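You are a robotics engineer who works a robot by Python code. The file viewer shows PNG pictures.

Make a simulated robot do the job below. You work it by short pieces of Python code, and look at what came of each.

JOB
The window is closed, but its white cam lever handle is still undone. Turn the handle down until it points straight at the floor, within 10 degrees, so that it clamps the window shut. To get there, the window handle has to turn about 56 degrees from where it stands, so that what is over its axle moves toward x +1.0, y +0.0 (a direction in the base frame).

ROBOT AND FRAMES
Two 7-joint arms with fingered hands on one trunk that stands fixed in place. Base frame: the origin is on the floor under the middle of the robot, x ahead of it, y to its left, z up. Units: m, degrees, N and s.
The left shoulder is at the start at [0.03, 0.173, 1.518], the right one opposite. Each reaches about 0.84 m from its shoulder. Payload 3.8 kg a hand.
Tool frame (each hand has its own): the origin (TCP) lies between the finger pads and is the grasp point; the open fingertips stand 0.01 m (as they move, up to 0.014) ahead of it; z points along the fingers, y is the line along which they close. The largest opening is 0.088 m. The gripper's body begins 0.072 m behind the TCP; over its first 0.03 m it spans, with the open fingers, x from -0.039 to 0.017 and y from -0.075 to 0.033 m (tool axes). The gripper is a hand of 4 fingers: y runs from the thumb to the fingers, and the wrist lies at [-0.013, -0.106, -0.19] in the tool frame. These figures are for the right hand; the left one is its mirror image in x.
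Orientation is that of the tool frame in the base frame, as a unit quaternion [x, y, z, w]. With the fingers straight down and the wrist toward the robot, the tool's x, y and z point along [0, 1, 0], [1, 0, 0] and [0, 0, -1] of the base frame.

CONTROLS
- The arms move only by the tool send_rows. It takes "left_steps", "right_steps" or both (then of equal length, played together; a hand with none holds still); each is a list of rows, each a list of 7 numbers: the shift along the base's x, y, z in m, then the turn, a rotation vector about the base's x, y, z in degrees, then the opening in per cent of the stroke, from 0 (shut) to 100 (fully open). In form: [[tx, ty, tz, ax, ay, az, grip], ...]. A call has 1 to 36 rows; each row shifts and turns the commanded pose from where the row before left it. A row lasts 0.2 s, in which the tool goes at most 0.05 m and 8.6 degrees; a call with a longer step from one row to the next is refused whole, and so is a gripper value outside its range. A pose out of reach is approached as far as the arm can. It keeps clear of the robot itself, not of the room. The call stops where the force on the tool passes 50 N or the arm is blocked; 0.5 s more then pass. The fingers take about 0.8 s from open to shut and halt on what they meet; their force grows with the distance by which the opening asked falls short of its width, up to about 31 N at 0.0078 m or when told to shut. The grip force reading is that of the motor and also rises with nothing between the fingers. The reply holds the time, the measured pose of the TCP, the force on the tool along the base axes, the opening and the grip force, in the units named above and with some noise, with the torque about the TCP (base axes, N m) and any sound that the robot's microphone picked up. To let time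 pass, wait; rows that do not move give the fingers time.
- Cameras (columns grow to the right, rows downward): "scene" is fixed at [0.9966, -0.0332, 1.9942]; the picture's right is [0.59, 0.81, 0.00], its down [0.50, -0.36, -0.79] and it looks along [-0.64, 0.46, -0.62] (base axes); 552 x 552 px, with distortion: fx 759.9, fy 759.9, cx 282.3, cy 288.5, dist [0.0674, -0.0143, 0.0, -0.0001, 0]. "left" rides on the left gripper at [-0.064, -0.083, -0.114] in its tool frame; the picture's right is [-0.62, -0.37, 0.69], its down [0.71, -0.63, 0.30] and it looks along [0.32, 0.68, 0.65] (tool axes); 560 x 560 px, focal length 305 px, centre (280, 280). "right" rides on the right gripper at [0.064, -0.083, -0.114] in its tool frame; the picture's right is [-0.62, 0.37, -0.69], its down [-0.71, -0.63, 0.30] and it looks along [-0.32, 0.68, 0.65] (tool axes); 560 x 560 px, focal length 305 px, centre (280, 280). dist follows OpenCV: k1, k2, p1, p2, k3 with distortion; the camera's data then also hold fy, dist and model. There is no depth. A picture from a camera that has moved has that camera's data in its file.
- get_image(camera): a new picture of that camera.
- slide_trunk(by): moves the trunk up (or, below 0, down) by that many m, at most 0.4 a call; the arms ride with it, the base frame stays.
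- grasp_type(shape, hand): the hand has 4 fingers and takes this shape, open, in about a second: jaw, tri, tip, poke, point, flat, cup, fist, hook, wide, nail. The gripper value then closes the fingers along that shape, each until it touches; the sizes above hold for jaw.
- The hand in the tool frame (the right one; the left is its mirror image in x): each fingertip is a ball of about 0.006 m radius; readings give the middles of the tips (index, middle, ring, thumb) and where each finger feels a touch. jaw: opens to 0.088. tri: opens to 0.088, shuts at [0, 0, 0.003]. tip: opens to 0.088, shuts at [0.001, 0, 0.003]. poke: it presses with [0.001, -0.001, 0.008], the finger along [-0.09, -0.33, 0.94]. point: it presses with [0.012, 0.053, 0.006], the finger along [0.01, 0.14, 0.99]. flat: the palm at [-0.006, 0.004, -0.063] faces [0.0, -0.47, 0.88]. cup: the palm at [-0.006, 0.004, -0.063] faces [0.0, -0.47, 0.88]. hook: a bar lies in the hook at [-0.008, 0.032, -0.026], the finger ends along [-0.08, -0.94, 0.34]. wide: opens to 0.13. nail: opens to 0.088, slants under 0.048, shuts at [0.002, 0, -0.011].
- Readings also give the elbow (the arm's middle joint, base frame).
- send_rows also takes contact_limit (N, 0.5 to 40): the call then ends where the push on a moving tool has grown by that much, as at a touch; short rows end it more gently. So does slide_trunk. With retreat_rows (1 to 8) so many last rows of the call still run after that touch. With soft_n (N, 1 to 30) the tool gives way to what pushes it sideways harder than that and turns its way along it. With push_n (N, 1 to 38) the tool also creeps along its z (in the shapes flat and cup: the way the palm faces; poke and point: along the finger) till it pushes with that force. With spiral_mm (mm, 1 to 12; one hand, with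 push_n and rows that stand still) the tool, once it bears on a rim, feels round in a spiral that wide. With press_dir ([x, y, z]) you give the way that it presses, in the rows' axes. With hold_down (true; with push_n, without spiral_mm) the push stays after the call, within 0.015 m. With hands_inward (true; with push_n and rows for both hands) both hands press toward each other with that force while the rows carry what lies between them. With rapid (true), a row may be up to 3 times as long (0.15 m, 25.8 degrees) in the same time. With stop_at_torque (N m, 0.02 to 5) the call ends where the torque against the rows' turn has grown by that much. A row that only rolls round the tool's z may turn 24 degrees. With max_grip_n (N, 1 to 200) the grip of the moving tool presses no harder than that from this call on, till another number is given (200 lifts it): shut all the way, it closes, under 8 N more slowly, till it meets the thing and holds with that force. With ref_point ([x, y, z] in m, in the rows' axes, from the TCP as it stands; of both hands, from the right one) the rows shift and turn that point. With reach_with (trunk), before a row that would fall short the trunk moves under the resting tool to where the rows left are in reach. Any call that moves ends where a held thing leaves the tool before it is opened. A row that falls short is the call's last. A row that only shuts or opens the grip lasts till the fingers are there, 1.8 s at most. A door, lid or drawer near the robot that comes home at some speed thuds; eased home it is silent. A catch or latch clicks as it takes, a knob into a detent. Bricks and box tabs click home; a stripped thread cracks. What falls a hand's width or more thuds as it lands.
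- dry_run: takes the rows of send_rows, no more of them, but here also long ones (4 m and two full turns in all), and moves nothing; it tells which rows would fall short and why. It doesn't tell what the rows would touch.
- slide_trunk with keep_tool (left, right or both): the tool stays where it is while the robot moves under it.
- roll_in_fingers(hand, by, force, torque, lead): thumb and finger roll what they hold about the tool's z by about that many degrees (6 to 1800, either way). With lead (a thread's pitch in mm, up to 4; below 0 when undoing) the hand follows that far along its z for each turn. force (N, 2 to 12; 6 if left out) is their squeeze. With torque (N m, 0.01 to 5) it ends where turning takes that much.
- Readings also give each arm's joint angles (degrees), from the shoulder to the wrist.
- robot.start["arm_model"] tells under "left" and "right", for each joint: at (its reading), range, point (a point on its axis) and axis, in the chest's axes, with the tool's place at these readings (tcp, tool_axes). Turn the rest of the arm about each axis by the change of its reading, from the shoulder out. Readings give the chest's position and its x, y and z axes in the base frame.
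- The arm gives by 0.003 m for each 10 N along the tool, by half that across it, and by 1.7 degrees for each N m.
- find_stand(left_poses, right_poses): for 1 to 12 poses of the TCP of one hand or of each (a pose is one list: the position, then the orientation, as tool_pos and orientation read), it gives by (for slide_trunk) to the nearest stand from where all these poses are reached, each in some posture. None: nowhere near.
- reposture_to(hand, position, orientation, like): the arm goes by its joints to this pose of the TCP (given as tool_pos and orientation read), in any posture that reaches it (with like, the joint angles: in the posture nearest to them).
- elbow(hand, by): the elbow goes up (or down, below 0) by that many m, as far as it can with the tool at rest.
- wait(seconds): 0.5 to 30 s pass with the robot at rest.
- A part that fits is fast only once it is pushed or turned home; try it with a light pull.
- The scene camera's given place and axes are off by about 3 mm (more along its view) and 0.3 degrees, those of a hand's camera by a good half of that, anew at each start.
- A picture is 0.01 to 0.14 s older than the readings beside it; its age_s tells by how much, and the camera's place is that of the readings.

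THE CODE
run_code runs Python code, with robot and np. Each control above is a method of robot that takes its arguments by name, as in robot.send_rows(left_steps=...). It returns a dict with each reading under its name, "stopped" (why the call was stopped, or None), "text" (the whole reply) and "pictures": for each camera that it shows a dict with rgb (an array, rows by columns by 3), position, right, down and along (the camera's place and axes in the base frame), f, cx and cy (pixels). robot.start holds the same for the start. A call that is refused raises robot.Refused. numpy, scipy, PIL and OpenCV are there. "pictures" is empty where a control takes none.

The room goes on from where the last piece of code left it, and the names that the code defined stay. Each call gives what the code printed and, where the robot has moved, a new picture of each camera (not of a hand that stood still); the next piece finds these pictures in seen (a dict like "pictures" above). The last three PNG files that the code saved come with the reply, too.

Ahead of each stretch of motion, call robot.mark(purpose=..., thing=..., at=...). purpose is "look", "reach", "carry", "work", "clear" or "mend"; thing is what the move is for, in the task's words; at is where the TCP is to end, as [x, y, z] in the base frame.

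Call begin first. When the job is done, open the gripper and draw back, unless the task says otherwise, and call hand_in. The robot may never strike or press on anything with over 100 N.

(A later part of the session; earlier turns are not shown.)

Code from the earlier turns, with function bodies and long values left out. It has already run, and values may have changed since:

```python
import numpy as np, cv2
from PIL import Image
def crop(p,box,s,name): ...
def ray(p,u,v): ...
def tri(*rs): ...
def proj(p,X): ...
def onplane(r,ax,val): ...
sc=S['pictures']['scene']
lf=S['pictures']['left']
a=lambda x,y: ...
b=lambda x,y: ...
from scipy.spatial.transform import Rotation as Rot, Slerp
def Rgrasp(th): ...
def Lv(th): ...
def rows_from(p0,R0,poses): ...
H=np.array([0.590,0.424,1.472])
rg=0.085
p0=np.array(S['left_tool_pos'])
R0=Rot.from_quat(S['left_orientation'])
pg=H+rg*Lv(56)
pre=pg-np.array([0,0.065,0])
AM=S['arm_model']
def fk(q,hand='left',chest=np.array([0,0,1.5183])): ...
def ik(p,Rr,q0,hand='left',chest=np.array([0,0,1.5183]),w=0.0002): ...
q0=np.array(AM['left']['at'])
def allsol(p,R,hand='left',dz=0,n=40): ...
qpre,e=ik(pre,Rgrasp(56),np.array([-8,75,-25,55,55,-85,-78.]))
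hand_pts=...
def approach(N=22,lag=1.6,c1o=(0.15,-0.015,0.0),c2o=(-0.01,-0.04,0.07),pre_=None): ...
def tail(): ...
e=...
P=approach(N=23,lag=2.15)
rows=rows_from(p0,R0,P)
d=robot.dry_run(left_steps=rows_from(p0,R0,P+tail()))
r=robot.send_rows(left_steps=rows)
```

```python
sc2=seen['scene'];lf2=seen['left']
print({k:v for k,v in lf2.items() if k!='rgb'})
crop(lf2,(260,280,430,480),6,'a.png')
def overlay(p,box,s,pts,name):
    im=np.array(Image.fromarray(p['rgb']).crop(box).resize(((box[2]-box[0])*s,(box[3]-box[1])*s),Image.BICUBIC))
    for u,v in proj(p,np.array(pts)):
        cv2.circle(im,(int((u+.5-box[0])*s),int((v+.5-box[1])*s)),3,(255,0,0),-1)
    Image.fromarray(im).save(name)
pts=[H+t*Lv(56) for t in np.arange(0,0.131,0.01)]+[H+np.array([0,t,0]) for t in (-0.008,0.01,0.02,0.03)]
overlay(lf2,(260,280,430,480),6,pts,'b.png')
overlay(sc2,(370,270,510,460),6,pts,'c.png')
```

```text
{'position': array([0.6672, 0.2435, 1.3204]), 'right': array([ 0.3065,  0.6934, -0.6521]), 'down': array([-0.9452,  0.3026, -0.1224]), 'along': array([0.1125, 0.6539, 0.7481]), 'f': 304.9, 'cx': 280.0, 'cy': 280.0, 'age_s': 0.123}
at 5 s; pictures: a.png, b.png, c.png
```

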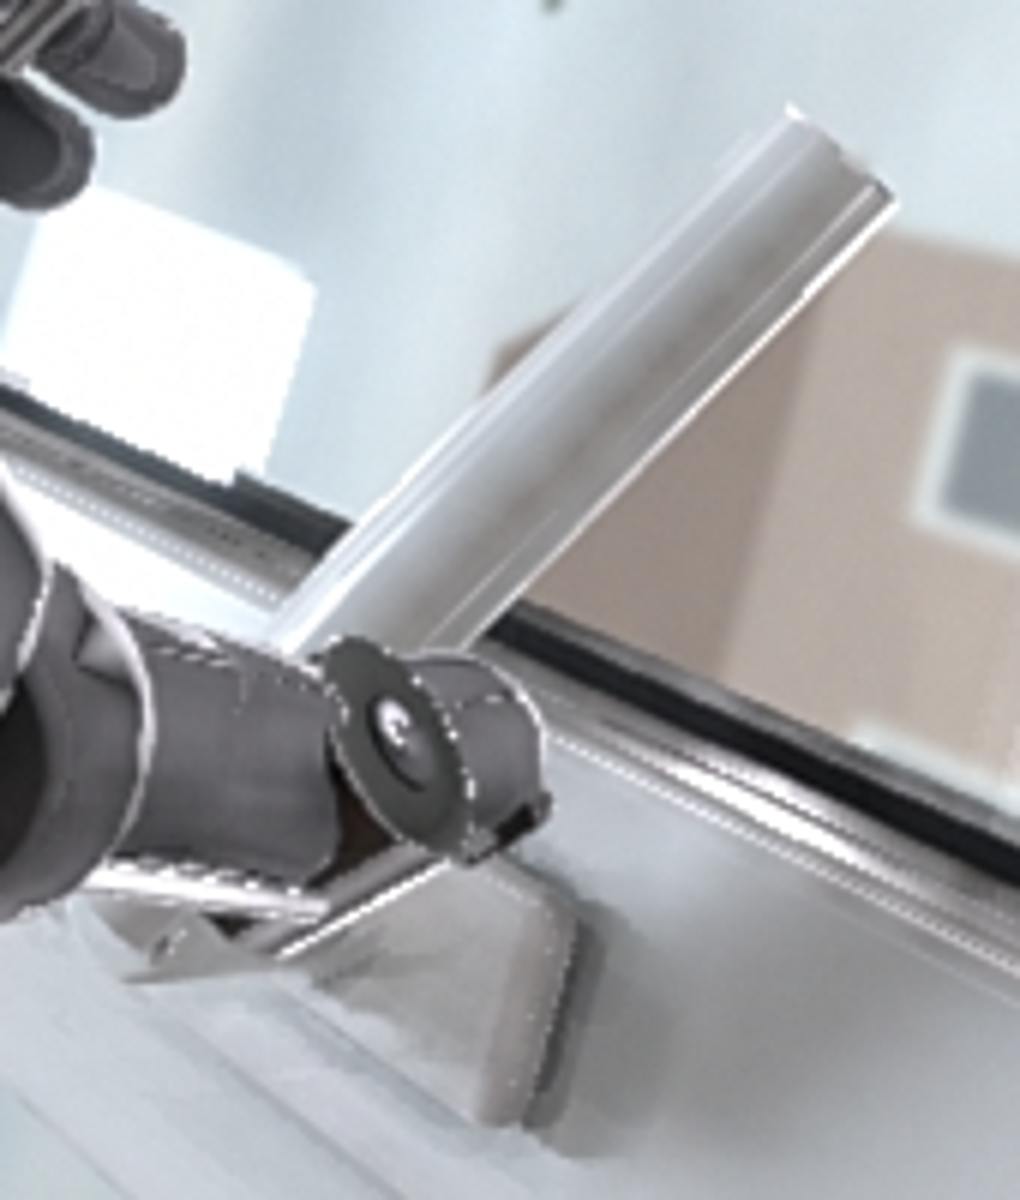

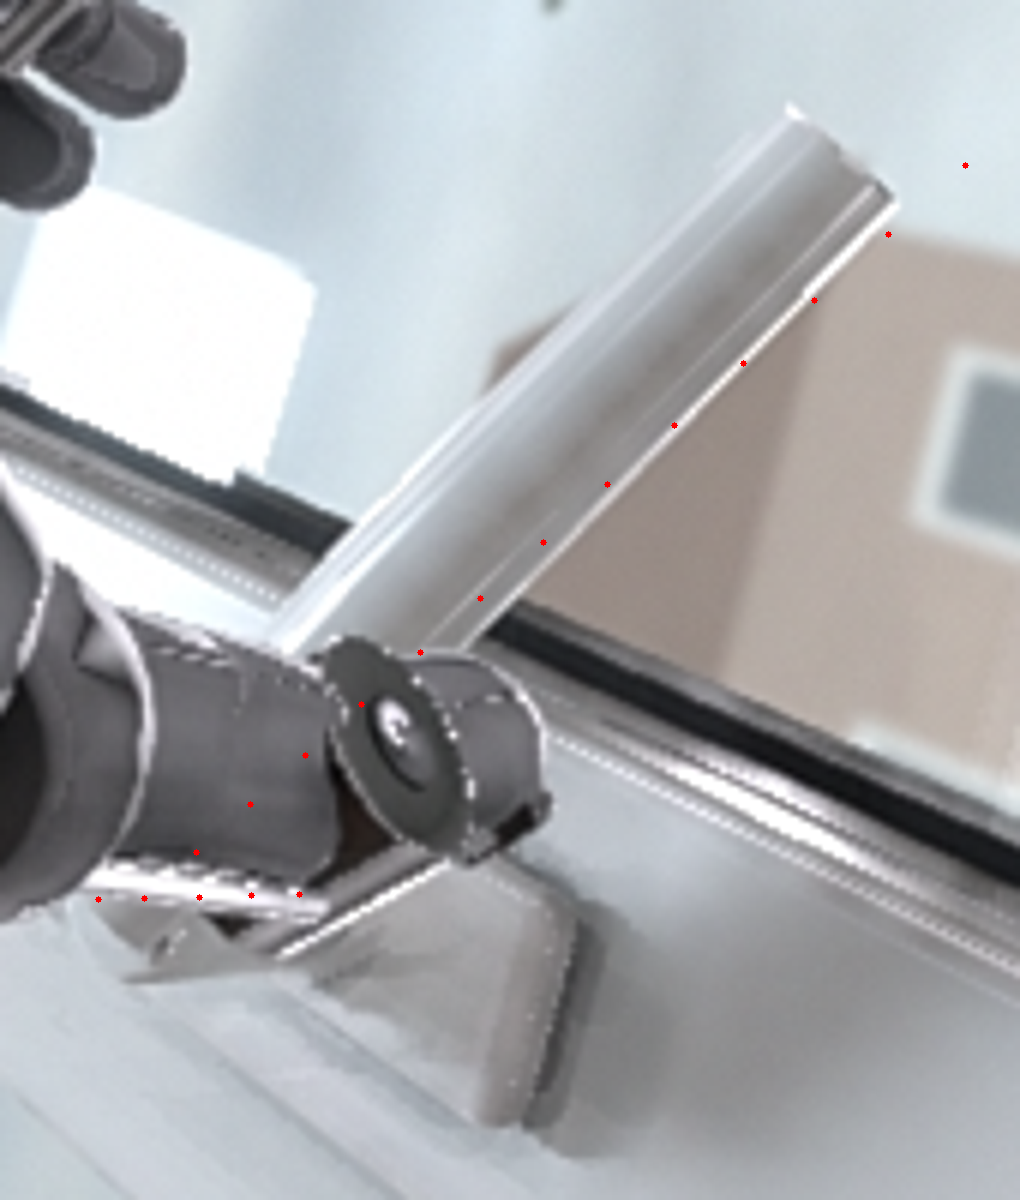

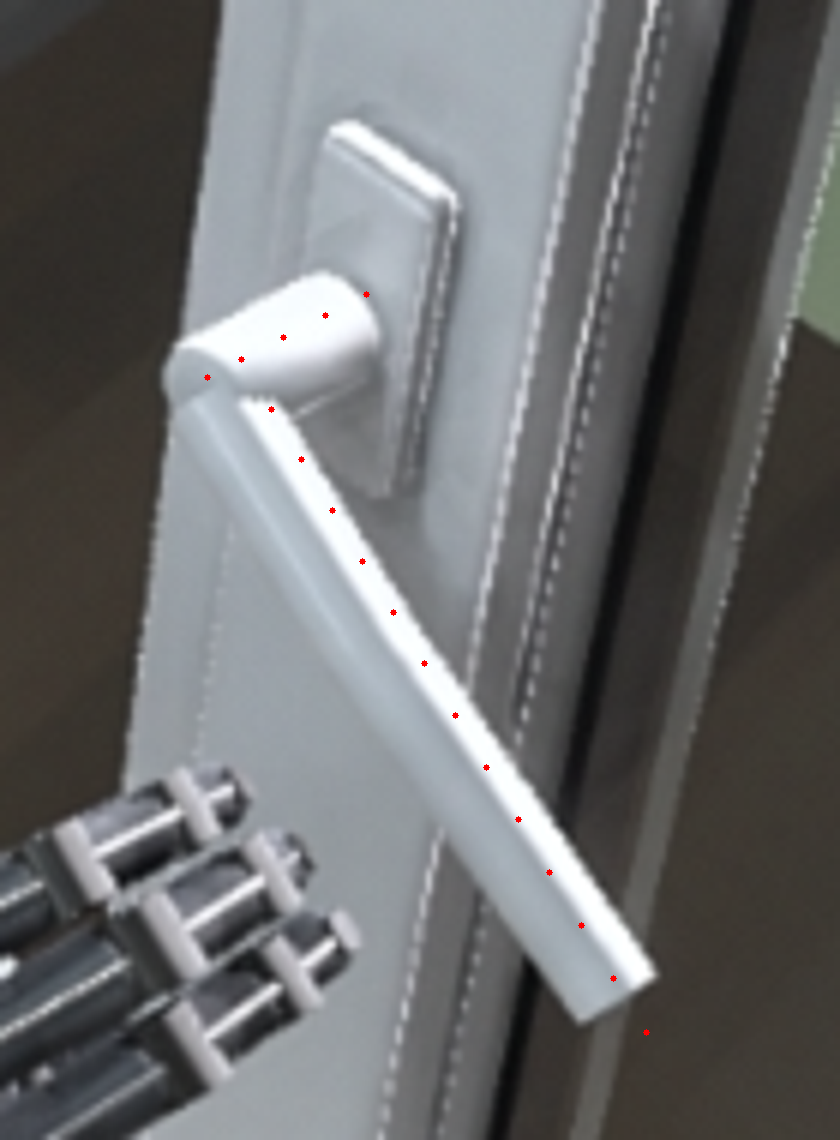

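```python
c=lambda x,y:(260+x/6-.5,280+y/6-.5)
print('tip',tri(ray(sc,*a(618,997)),ray(lf2,*c(842,153))),tri(ray(sc,*a(618,997)),ray(lf2,*c(842,153)),ray(lf,*b(610,262))))
print('plate bottom +x front',tri(ray(sc,*a(388,495)),ray(lf2,*c(545,905))))
# centre line as the cut of two planes
def plane(p,q1,q2):
    o,d1=ray(p,*q1);_,d2=ray(p,*q2);n=np.cross(d1,d2);n/=np.linalg.norm(n);return n,n@o
n1,k1=plane(sc,a(618,997),a(400,690)); n2,k2=plane(lf2,c(842,153),c(395,605))
for x in (0.63,0.65,0.66,0.67,0.69):
    yz=np.linalg.solve(np.array([n1[1:],n2[1:]]),np.array([k1-n1[0]*x,k2-n2[0]*x])); print(x,yz)
for y in (0.41,0.413,0.416): print('hub front',onplane(ray(sc,*a(200,378)),1,y),onplane(ray(lf,*b(530,368)),1,y))
for y in (0.448,0.452,0.456):
    print(y,'plate',[onplane(ray(sc,*a(*q)),1,y) for q in [(328,140),(437,212),(388,495)]],[onplane(ray(lf2,*c(*q)),1,y) for q in [(545,905),(478,1110)]])
```

```text
tip (array([0.6953, 0.4182, 1.4091]), [np.float64(0.00045948263472626123), np.float64(0.0004594826347263344)]) (array([0.6962, 0.4179, 1.4107]), [np.float64(0.0009692801768235601), np.float64(0.00179414935332458), np.float64(0.002020102518228528)])
plate bottom +x front (array([0.6054, 0.4509, 1.4365]), [np.float64(0.0008526446466140651), np.float64(0.000852644646613995)])
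0.63 [0.4147 1.4465]
0.65 [0.4158 1.4351]
0.66 [0.4163 1.4293]
0.67 [0.4168 1.4236]
0.69 [0.4179 1.4122]
hub front [0.5938 0.41   1.4776] [0.5659 0.41   1.4867]
hub front [0.591  0.413  1.4741] [0.5759 0.413  1.4811]
hub front [0.5883 0.416  1.4706] [0.5859 0.416  1.4755]
0.448 plate [array([0.5813, 0.448 , 1.5038]), array([0.6071, 0.448 , 1.5049]), array([0.6068, 0.448 , 1.4397])] [array([0.6071, 0.448 , 1.4345]), array([0.583 , 0.448 , 1.4356])]
0.452 plate [array([0.5779, 0.452 , 1.4998]), array([0.6039, 0.452 , 1.5008]), array([0.6035, 0.452 , 1.4351])] [array([0.606 , 0.452 , 1.4367]), array([0.5814, 0.452 , 1.4379])]
0.456 plate [array([0.5744, 0.456 , 1.4957]), array([0.6007, 0.456 , 1.4968]), array([0.6003, 0.456 , 1.4305])] [array([0.6048, 0.456 , 1.439 ]), array([0.5797, 0.456 , 1.4401])]
at 5 s; pictures: none, as the robot has not moved
```

```python
H=np.array([0.592,0.420,1.470]); rg=0.090; th0=58.5
pg=H+rg*Lv(th0)
pc=pre.copy(); Rc=Rgrasp(56)
sl=Slerp([0,1],Rot.concatenate([Rc,Rgrasp(th0)]))
P=[]
for s,sx in [(0.15,0.3),(0.42,0.7),(0.7,0.95),(0.9,1),(1,1)]:
    p=pc+(pg-pc)*np.array([sx,s,sx]); P.append((p,sl(sx),65))
robot.mark(purpose='reach',thing='window handle',at=[float(v) for v in pg])
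r=robot.send_rows(left_steps=rows_from(pc,Rc,P)); print(r['stopped'],r['left_tool_pos'],r['left_contact_force'])
if r['stopped'] is None and np.linalg.norm(r['left_contact_force'])<4:
    r=robot.send_rows(left_steps=[[0,0,0,0,0,0,0]])
print(r['text'])
```

```text
None [0.6677, 0.4203, 1.422] [0.2, -0.3, -0.4]
time: 9.3
left_tool_pos: [0.6682, 0.4215, 1.4222]
left_orientation: [0.192, 0.682, 0.679, -0.193]
left_contact_force: [2.6, 0.5, -0.1]
left_mean force: [0.32, -0.11, 0.61]
left_ft_torque: [0.03, 0.16, 0.03]
left_opening: 0.0137
left_finger_force: 31.1
left_shape: jaw
left_fingertips: [[-0.0019, 0.0141, 0.0026], [0.0103, 0.0137, 0.003], [0.0233, 0.0138, 0.0004], [-0.0001, -0.0084, 0.0023]]
left_touch: [[-0.0016, 0.0113, 0.0023], [0.0096, 0.0112, 0.0035], [0.0233, 0.0098, 0.001], [0.0009, -0.0065, 0.0018]]
left_joint angles: [6.1, 84.1, -14.4, 43.3, -135.4, 93.1, 97.7]
left_elbow: [0.3505, 0.2133, 1.5025]
right_tool_pos: [0.5217, 0.0238, 1.633]
right_orientation: [0.707, 0.707, 0.0, 0.0]
right_contact_force: [0.6, -0.2, -0.9]
right_mean force: [0.06, 0.12, 0.04]
right_ft_torque: [-0.02, -0.02, 0.01]
right_opening: 0.0874
right_finger_force: 0.0
right_shape: jaw
right_fingertips: [[0.0051, 0.0489, 0.0024], [-0.0091, 0.0506, 0.0032], [-0.0229, 0.0492, 0.0], [0.0002, -0.0504, 0.0013]]
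right_joint angles: [-42.1, 27.4, -9.5, 78.6, -37.0, 56.7, 43.8]
right_elbow: [0.1673, -0.1587, 1.8109]
left joints allow a turn about the tool's z of: [130.0, -10.0]
trunk travel left (down, up): [-0.525, 0.065]
chest position: [0.0005, 0.0001, 1.518]
chest axes: [[1.0, 0.0001, -0.0005], [-0.0001, 1.0, -0.0002], [0.0005, 0.0002, 1.0]]
at 9 s; pictures: scene, left
```

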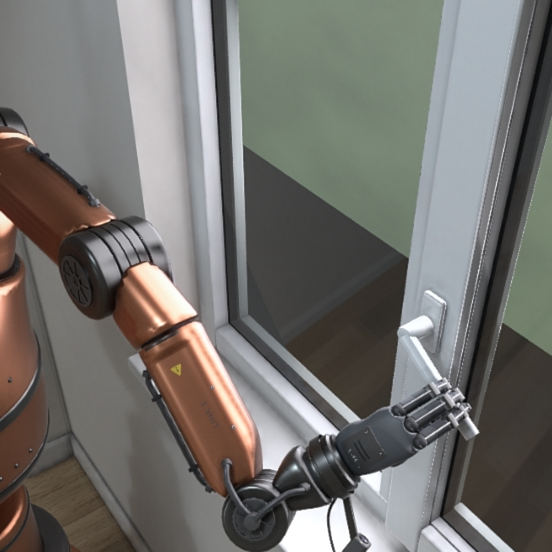

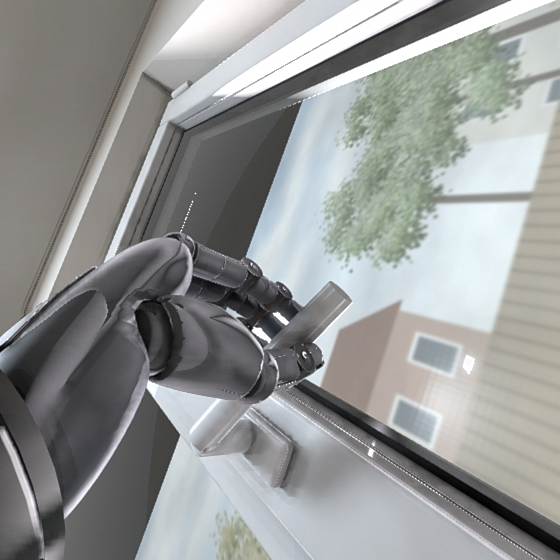

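```python
crop(seen['left'],(170,260,380,500),5,'a.png')
ths=[56,51,45,39,33,27,21,15,10,6,3,1.5]
P=[(H+rg*Lv(t),Rgrasp(t),0) for t in ths]
rows=rows_from(pg,Rgrasp(th0),P)
d=robot.dry_run(left_steps=rows); print(d['text'])
assert 'every row is in reach' in d['text']
robot.mark(purpose='work',thing='window handle',at=[float(v) for v in P[-1][0]])
r=robot.send_rows(left_steps=rows,contact_limit=32); print(r['text'])
```

```text
every row is in reach
left fingertips at the last pose, as now bent (base frame): [[0.608, 0.422, 1.378], [0.608, 0.422, 1.39], [0.607, 0.419, 1.403], [0.585, 0.421, 1.379]]
time: 11.2
left_tool_pos: [0.6597, 0.4161, 1.4182]
left_orientation: [0.281, 0.639, 0.658, -0.282]
left_contact_force: [5.5, -1.8, 4.4]
left_ft_torque: [0.02, 0.09, -0.05]
left_opening: 0.0123
left_finger_force: 30.8
left_shape: jaw
left_fingertips: [[-0.004, 0.0203, 0.0039], [0.0099, 0.0171, 0.0054], [0.0227, 0.0127, -0.0002], [-0.006, 0.0004, -0.0013]]
left_touch: [[-0.0053, 0.0184, 0.0049], [0.0092, 0.0143, 0.0049], [0.0216, 0.0086, 0.0027], [-0.0035, 0.001, 0.0042]]
left_joint angles: [2.9, 75.7, -16.9, 61.6, -135.9, 90.3, 92.5]
left_elbow: [0.3485, 0.2156, 1.5522]
right_tool_pos: [0.5218, 0.0214, 1.6335]
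right_orientation: [0.707, 0.707, -0.001, -0.001]
right_contact_force: [0.3, 0.0, -0.4]
right_ft_torque: [0.0, 0.01, 0.01]
right_opening: 0.0874
right_finger_force: 0.1
right_shape: jaw
right_fingertips: [[0.0051, 0.0489, 0.0024], [-0.0091, 0.0506, 0.0032], [-0.0229, 0.0492, 0.0], [0.0002, -0.0504, 0.0013]]
right_joint angles: [-42.1, 27.4, -9.5, 78.5, -37.0, 56.7, 43.7]
right_elbow: [0.1673, -0.1587, 1.8109]
left joints allow a turn about the tool's z of: [120.0, -30.0]
trunk travel left (down, up): [-0.525, 0.065]
chest position: [0.0015, 0.0001, 1.518]
chest axes: [[1.0, 0.0002, -0.001], [-0.0002, 1.0, 0.0005], [0.001, -0.0005, 1.0]]
stopped in row 5 (left hand): the force on the tool changed by as much as was asked; the commanded pose now lies on the row's line, as far along as the tool got
at 11 s; pictures: scene, left, a.png
```

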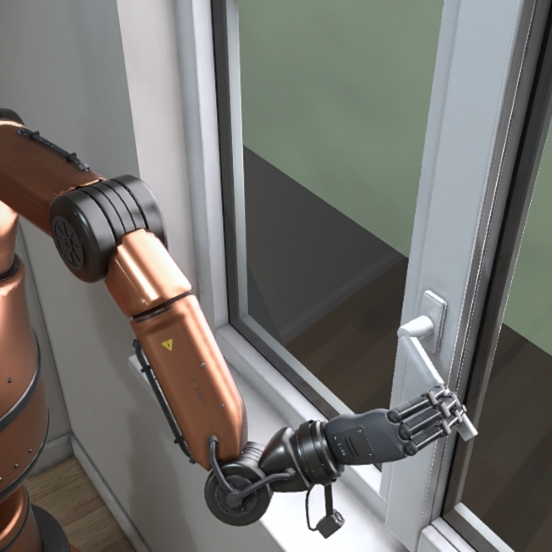

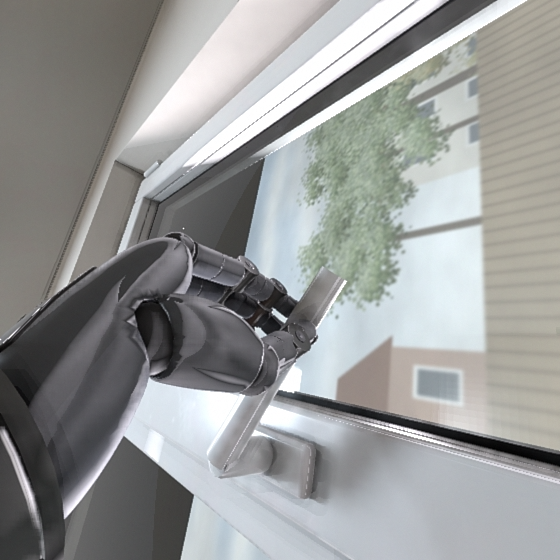

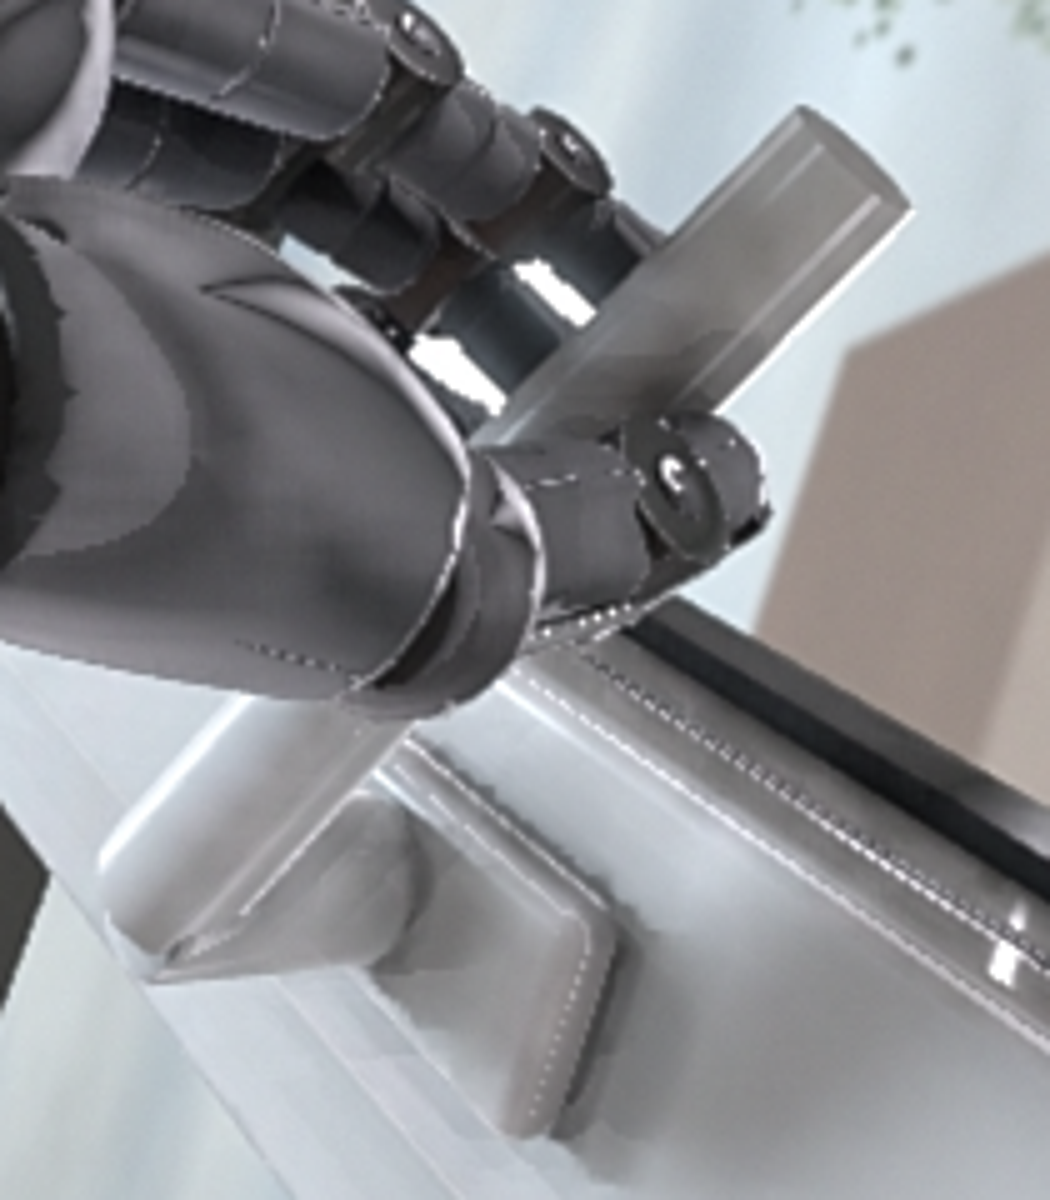

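```python
sc3=seen['scene'];lf3=seen['left']
box=(370,270,510,460)
ims=[np.array(Image.fromarray(p['rgb']).crop(box).resize((700,950),Image.BICUBIC)) for p in (sc,sc3)]
Image.fromarray(np.hstack(ims)).save('a.png')
df=np.abs(sc3['rgb'].astype(int)-sc['rgb'].astype(int)).sum(2)
Image.fromarray(np.clip(df*3,0,255).astype(np.uint8)).resize((1104,1104)).save('b.png')
crop(lf3,(180,240,380,520),4,'c.png')
print({k:v for k,v in lf3.items() if k!='rgb'})
print(Rot.from_quat(r['left_orientation']).as_matrix())
```

```text
{'position': array([0.6424, 0.3039, 1.3124]), 'right': array([ 0.1628,  0.7097, -0.6855]), 'down': array([-0.9451,  0.3118,  0.0984]), 'along': array([0.2835, 0.6318, 0.7214]), 'f': 304.9, 'cx': 280.0, 'cy': 280.0, 'age_s': 0.105}
[[-0.683   0.7304  0.0094]
 [-0.012  -0.0241  0.9996]
 [ 0.7304  0.6826  0.0252]]
at 11 s; pictures: a.png, b.png, c.png
```

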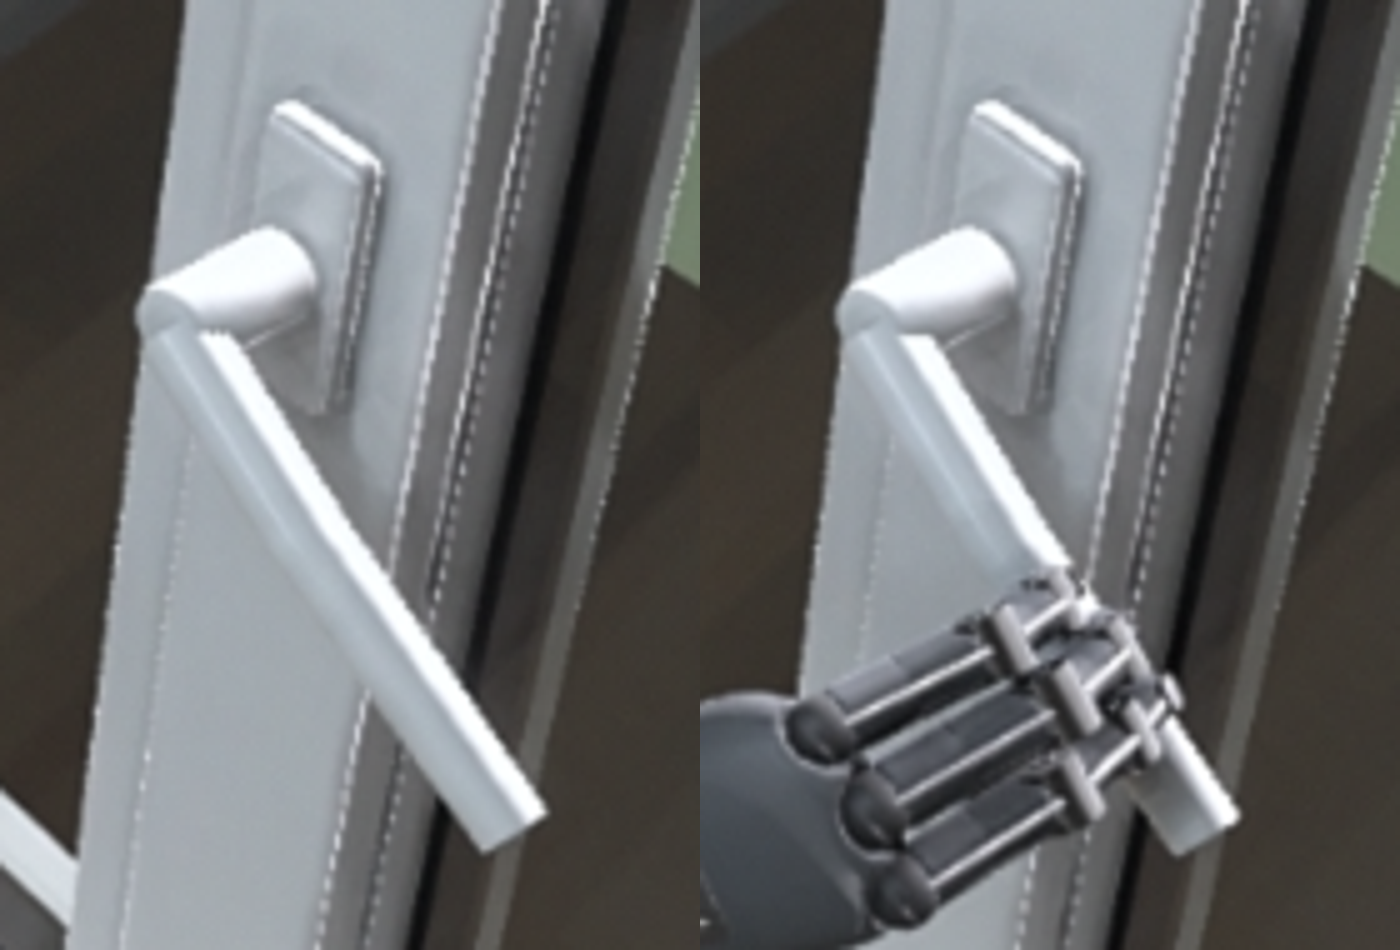

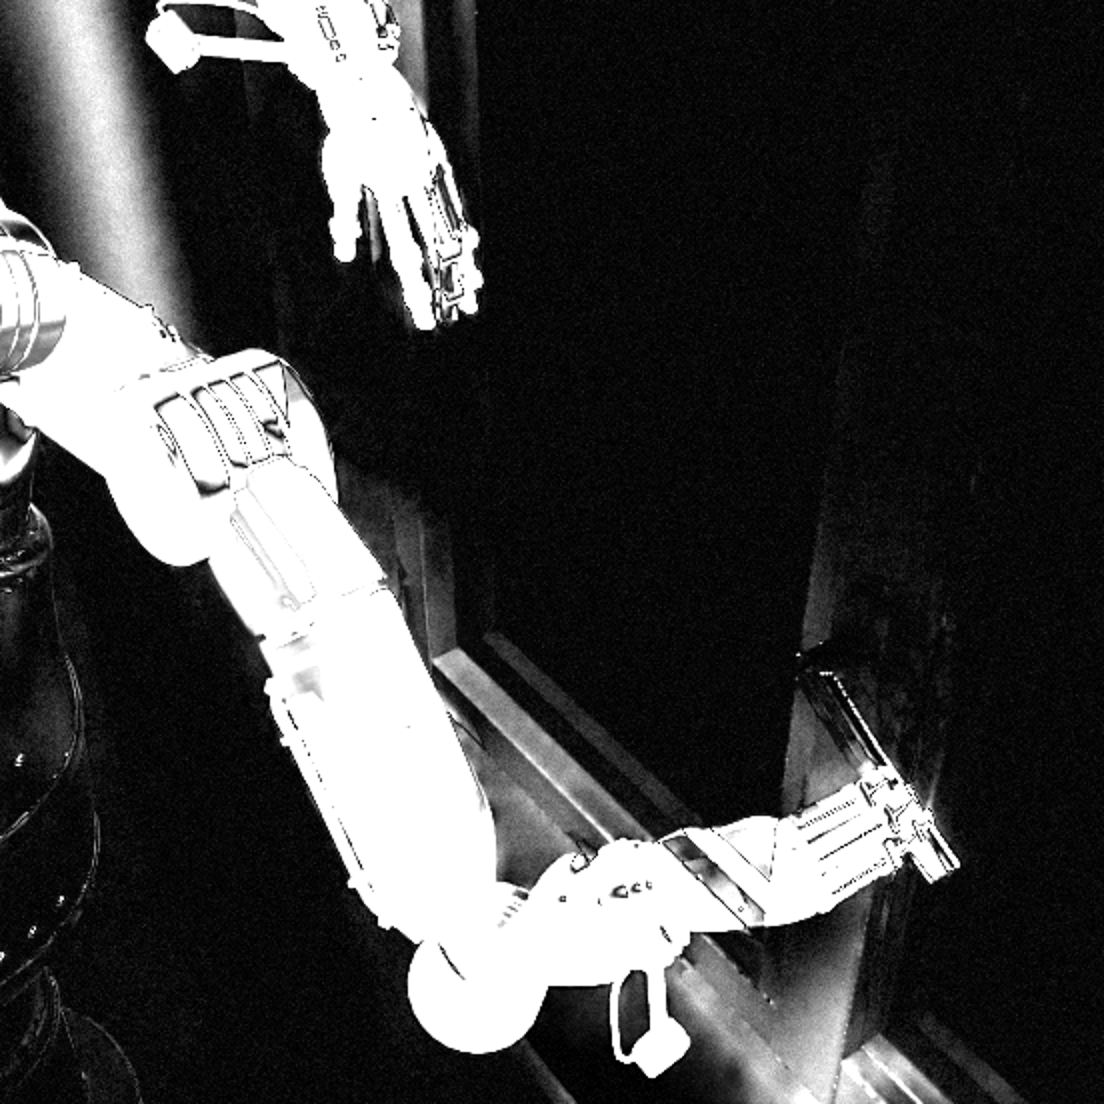

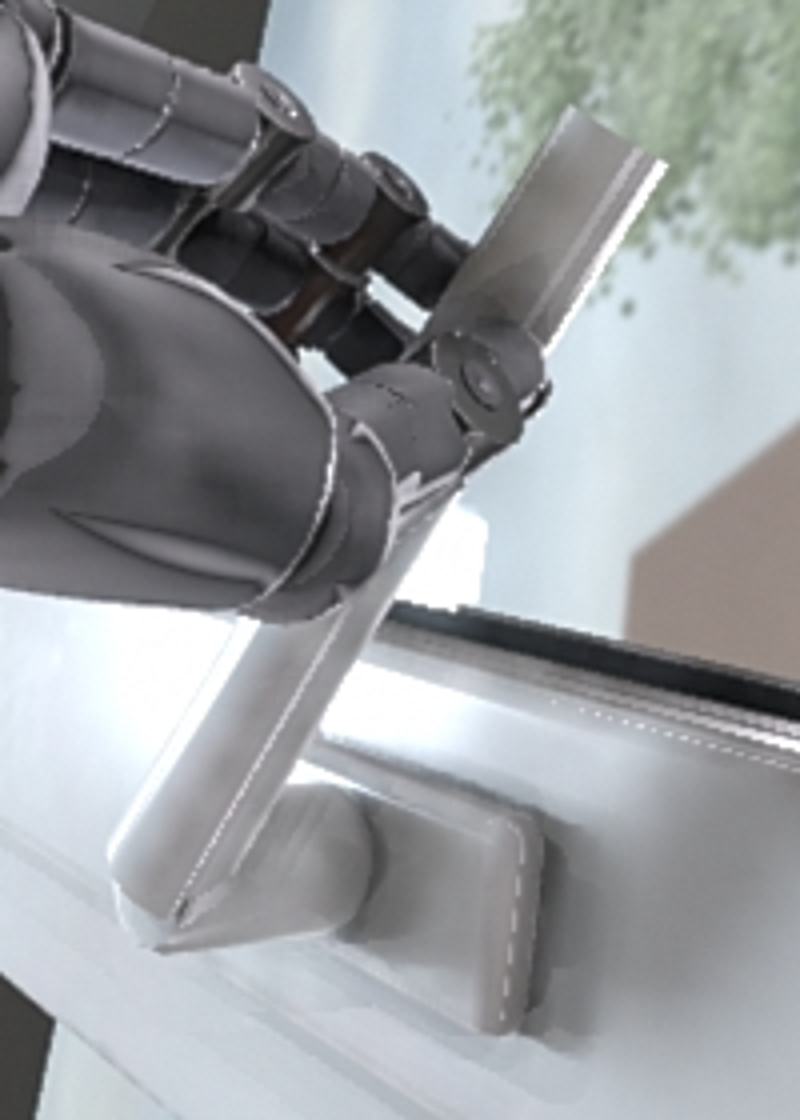

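```python
def model_pts(Hx,Hz,th):
    pts=[]
    for y,rad in ((0.451,0.0115),(0.414,0.008)):
        pts+=[[Hx+rad*np.cos(t),y,Hz+rad*np.sin(t)] for t in np.linspace(0,2*np.pi,16,endpoint=False)]
    pts+=[[Hx+sx*0.0125,0.451,Hz+sz*0.033] for sx in(-1,1) for sz in (-1,1)]
    pts+=[np.array([Hx,0.417,Hz])+t*Lv(th) for t in np.arange(0,0.121,0.01)]
    return pts
overlay(lf3,(180,240,380,520),4,model_pts(0.592,1.470,58.5),'a.png')
overlay(sc3,(370,270,510,460),6,model_pts(0.592,1.470,58.5),'b.png')
Image.fromarray(lf3['rgb']).resize((1120,1120),Image.BICUBIC).save('c.png')
```

```text
at 11 s; pictures: a.png, b.png, c.png
```

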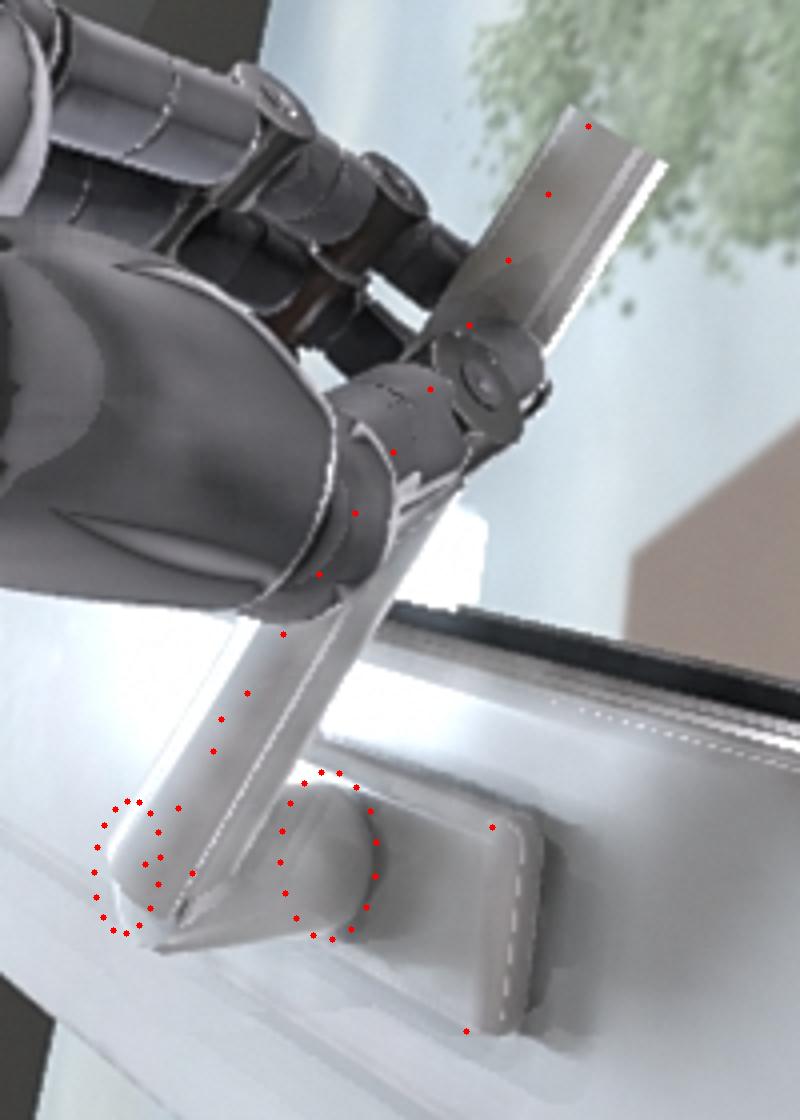

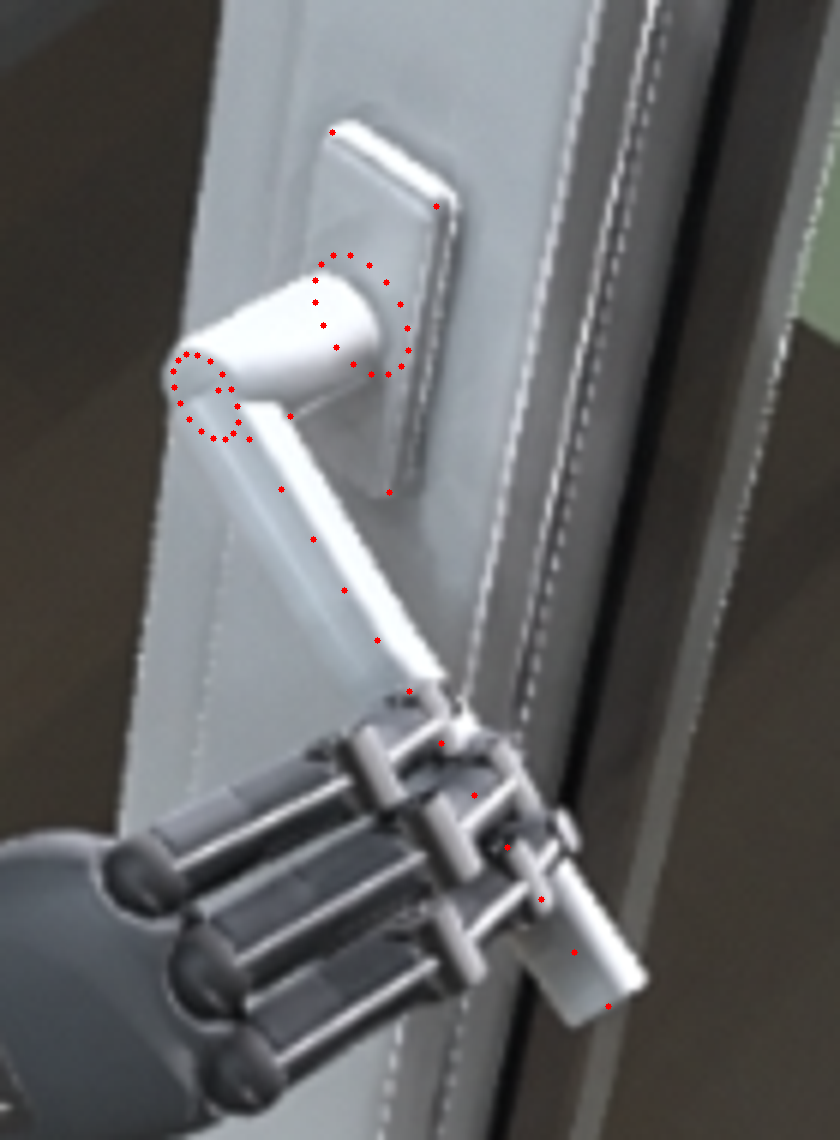

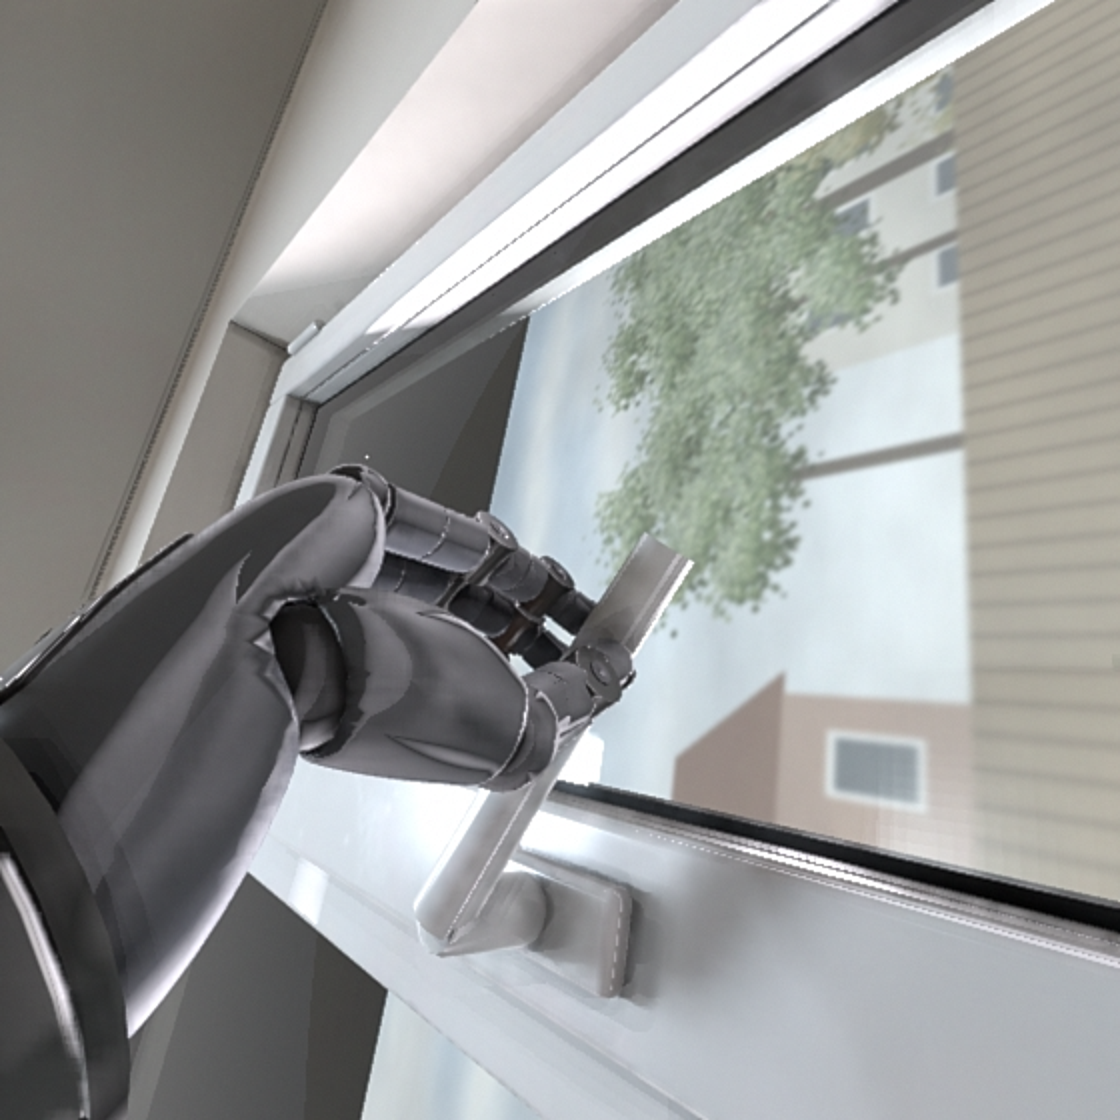

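```python
def Nv(th):
    t=np.radians(th); return np.array([np.cos(t),0,np.sin(t)])
def cur(r): return np.array(r['left_tool_pos']),Rot.from_quat(r['left_orientation'])
pc,Rc=cur(r)
H=np.array([0.592,0.430,1.470]); rg=0.104; th0=58
pg=H+rg*Lv(th0)
sl=Slerp([0,1],Rot.concatenate([Rc,Rgrasp(th0)]))
mid=pc+0.005*Nv(th0)
P=[(pc+(mid-pc)*0.6,sl(0.2),40),(mid,sl(0.5),40),(mid+(pg-mid)*0.4,sl(0.8),40),(mid+(pg-mid)*0.8,sl(1),40),(pg,sl(1),40)]
robot.mark(purpose='mend',thing='window handle',at=[float(v) for v in pg])
r=robot.send_rows(left_steps=rows_from(pc,Rc,P)); print(r['stopped'],r['left_tool_pos'],r['left_orientation'],r['left_contact_force'])
if r['stopped'] is None and np.linalg.norm(r['left_contact_force'])<5:
    r=robot.send_rows(left_steps=[[0,0,0,0,0,0,0]])
def show(r):
    print({k:r.get(k) for k in ('time','stopped','left_tool_pos','left_contact_force','left_mean force','left_ft_torque','left_opening','left_finger_force','left_fingertips','left_touch')})
    p,R=cur(r); M=R.as_matrix(); d=p-H
    print('pos angle',np.degrees(np.arctan2(d[0],-d[2])).round(1),'r',np.hypot(d[0],d[2]).round(4),'ori',np.degrees(np.arctan2(M[2,1],M[0,1])).round(1),'z',M[:,2])
    print([l for l in r['text'].split('\n') if 'sound' in l or 'heard' in l or 'click' in l])
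show(r); print(pg)
```

```text
None [0.6779, 0.4321, 1.413] [0.195, 0.683, 0.676, -0.193] [-0.9, -0.7, 0.2]
{'time': 15.2, 'stopped': None, 'left_tool_pos': [0.6779, 0.4353, 1.4116], 'left_contact_force': [-0.8, 5.4, 0.8], 'left_mean force': [0.56, 0.67, 0.88], 'left_ft_torque': [-0.04, -0.02, -0.02], 'left_opening': 0.0005, 'left_finger_force': 30.9, 'left_fingertips': [[-0.0059, 0.0074, 0.0029], [0.0098, 0.0005, 0.0018], [0.0231, 0.006, 0.0007], [-0.001, -0.0015, 0.0012]], 'left_touch': [[-0.007, 0.0114, -0.0105], [0.011, 0.0116, -0.0103], [0.0238, 0.0094, -0.0085], [-0.0005, -0.0038, -0.0086]]}
pos angle 55.8 r 0.1039 ori 58.2 z [-0.0012  0.9999 -0.0144]
[]
[0.6802 0.43   1.4149]
at 15 s; pictures: scene, left
```

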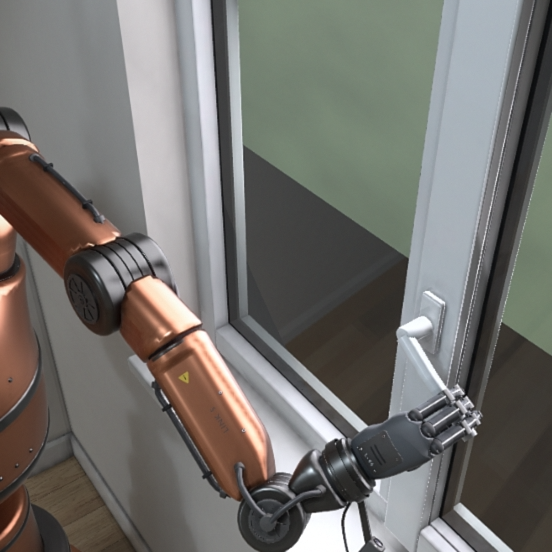

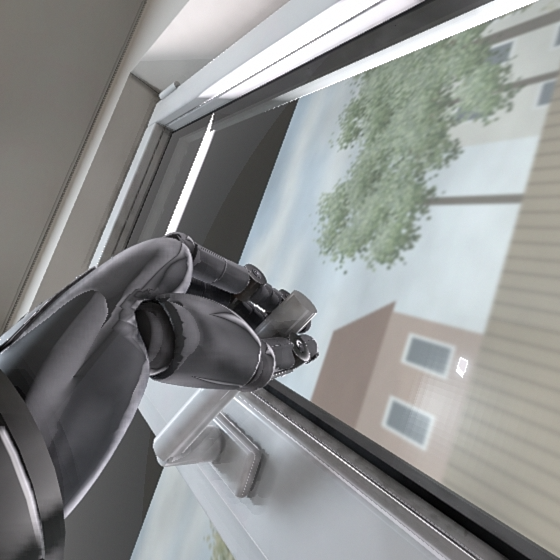

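```python
sc4=seen['scene'];lf4=seen['left']
H=np.array([0.592,0.433,1.470])
def pose(th,lead,y=0.0): return H+rg*Lv(th)-lead*Nv(th)+np.array([0,y,0]),Rgrasp(th),0
pcmd=np.array([0.678,0.432,1.413]);Rcmd=Rgrasp(58)
P=[pose(58,0.007,0.000),pose(57.5,0.012,0.001),pose(56,0.015,0.002),pose(54,0.016,0.002)]
robot.mark(purpose='work',thing='window handle',at=[float(v) for v in pose(0,0.008)[0]])
r=robot.send_rows(left_steps=rows_from(pcmd,Rcmd,P),contact_limit=40); show(r)
pcmd,Rcmd=P[-1][:2]
def side(ps,box,s,name):
    Image.fromarray(np.hstack([np.array(Image.fromarray(p['rgb']).crop(box).resize(((box[2]-box[0])*s,(box[3]-box[1])*s),Image.BICUBIC)) for p in ps])).save(name)
sc5=robot.get_image(camera='scene')['pictures']['scene']
side([sc4,sc5],(370,270,510,470),5,'a.png')
```

```text
{'time': 16.5, 'stopped': None, 'left_tool_pos': [0.6721, 0.4389, 1.408], 'left_contact_force': [17.9, 9.5, 23.5], 'left_mean force': None, 'left_ft_torque': [-0.42, 0.0, 0.31], 'left_opening': 0.0018, 'left_finger_force': 31.3, 'left_fingertips': [[-0.0054, 0.0109, 0.0033], [0.0081, 0.0033, 0.0024], [0.0223, 0.0055, -0.0014], [-0.002, 0.0055, -0.0031]], 'left_touch': [[-0.0074, 0.018, -0.0155], [0.0085, 0.0161, -0.0138], [0.0249, 0.0163, -0.0142], [-0.0025, 0.004, -0.0102]]}
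pos angle 52.3 r 0.1013 ori 54.8 z [-0.0048  0.9999 -0.0104]
[]
at 16 s; pictures: scene, left, a.png
```

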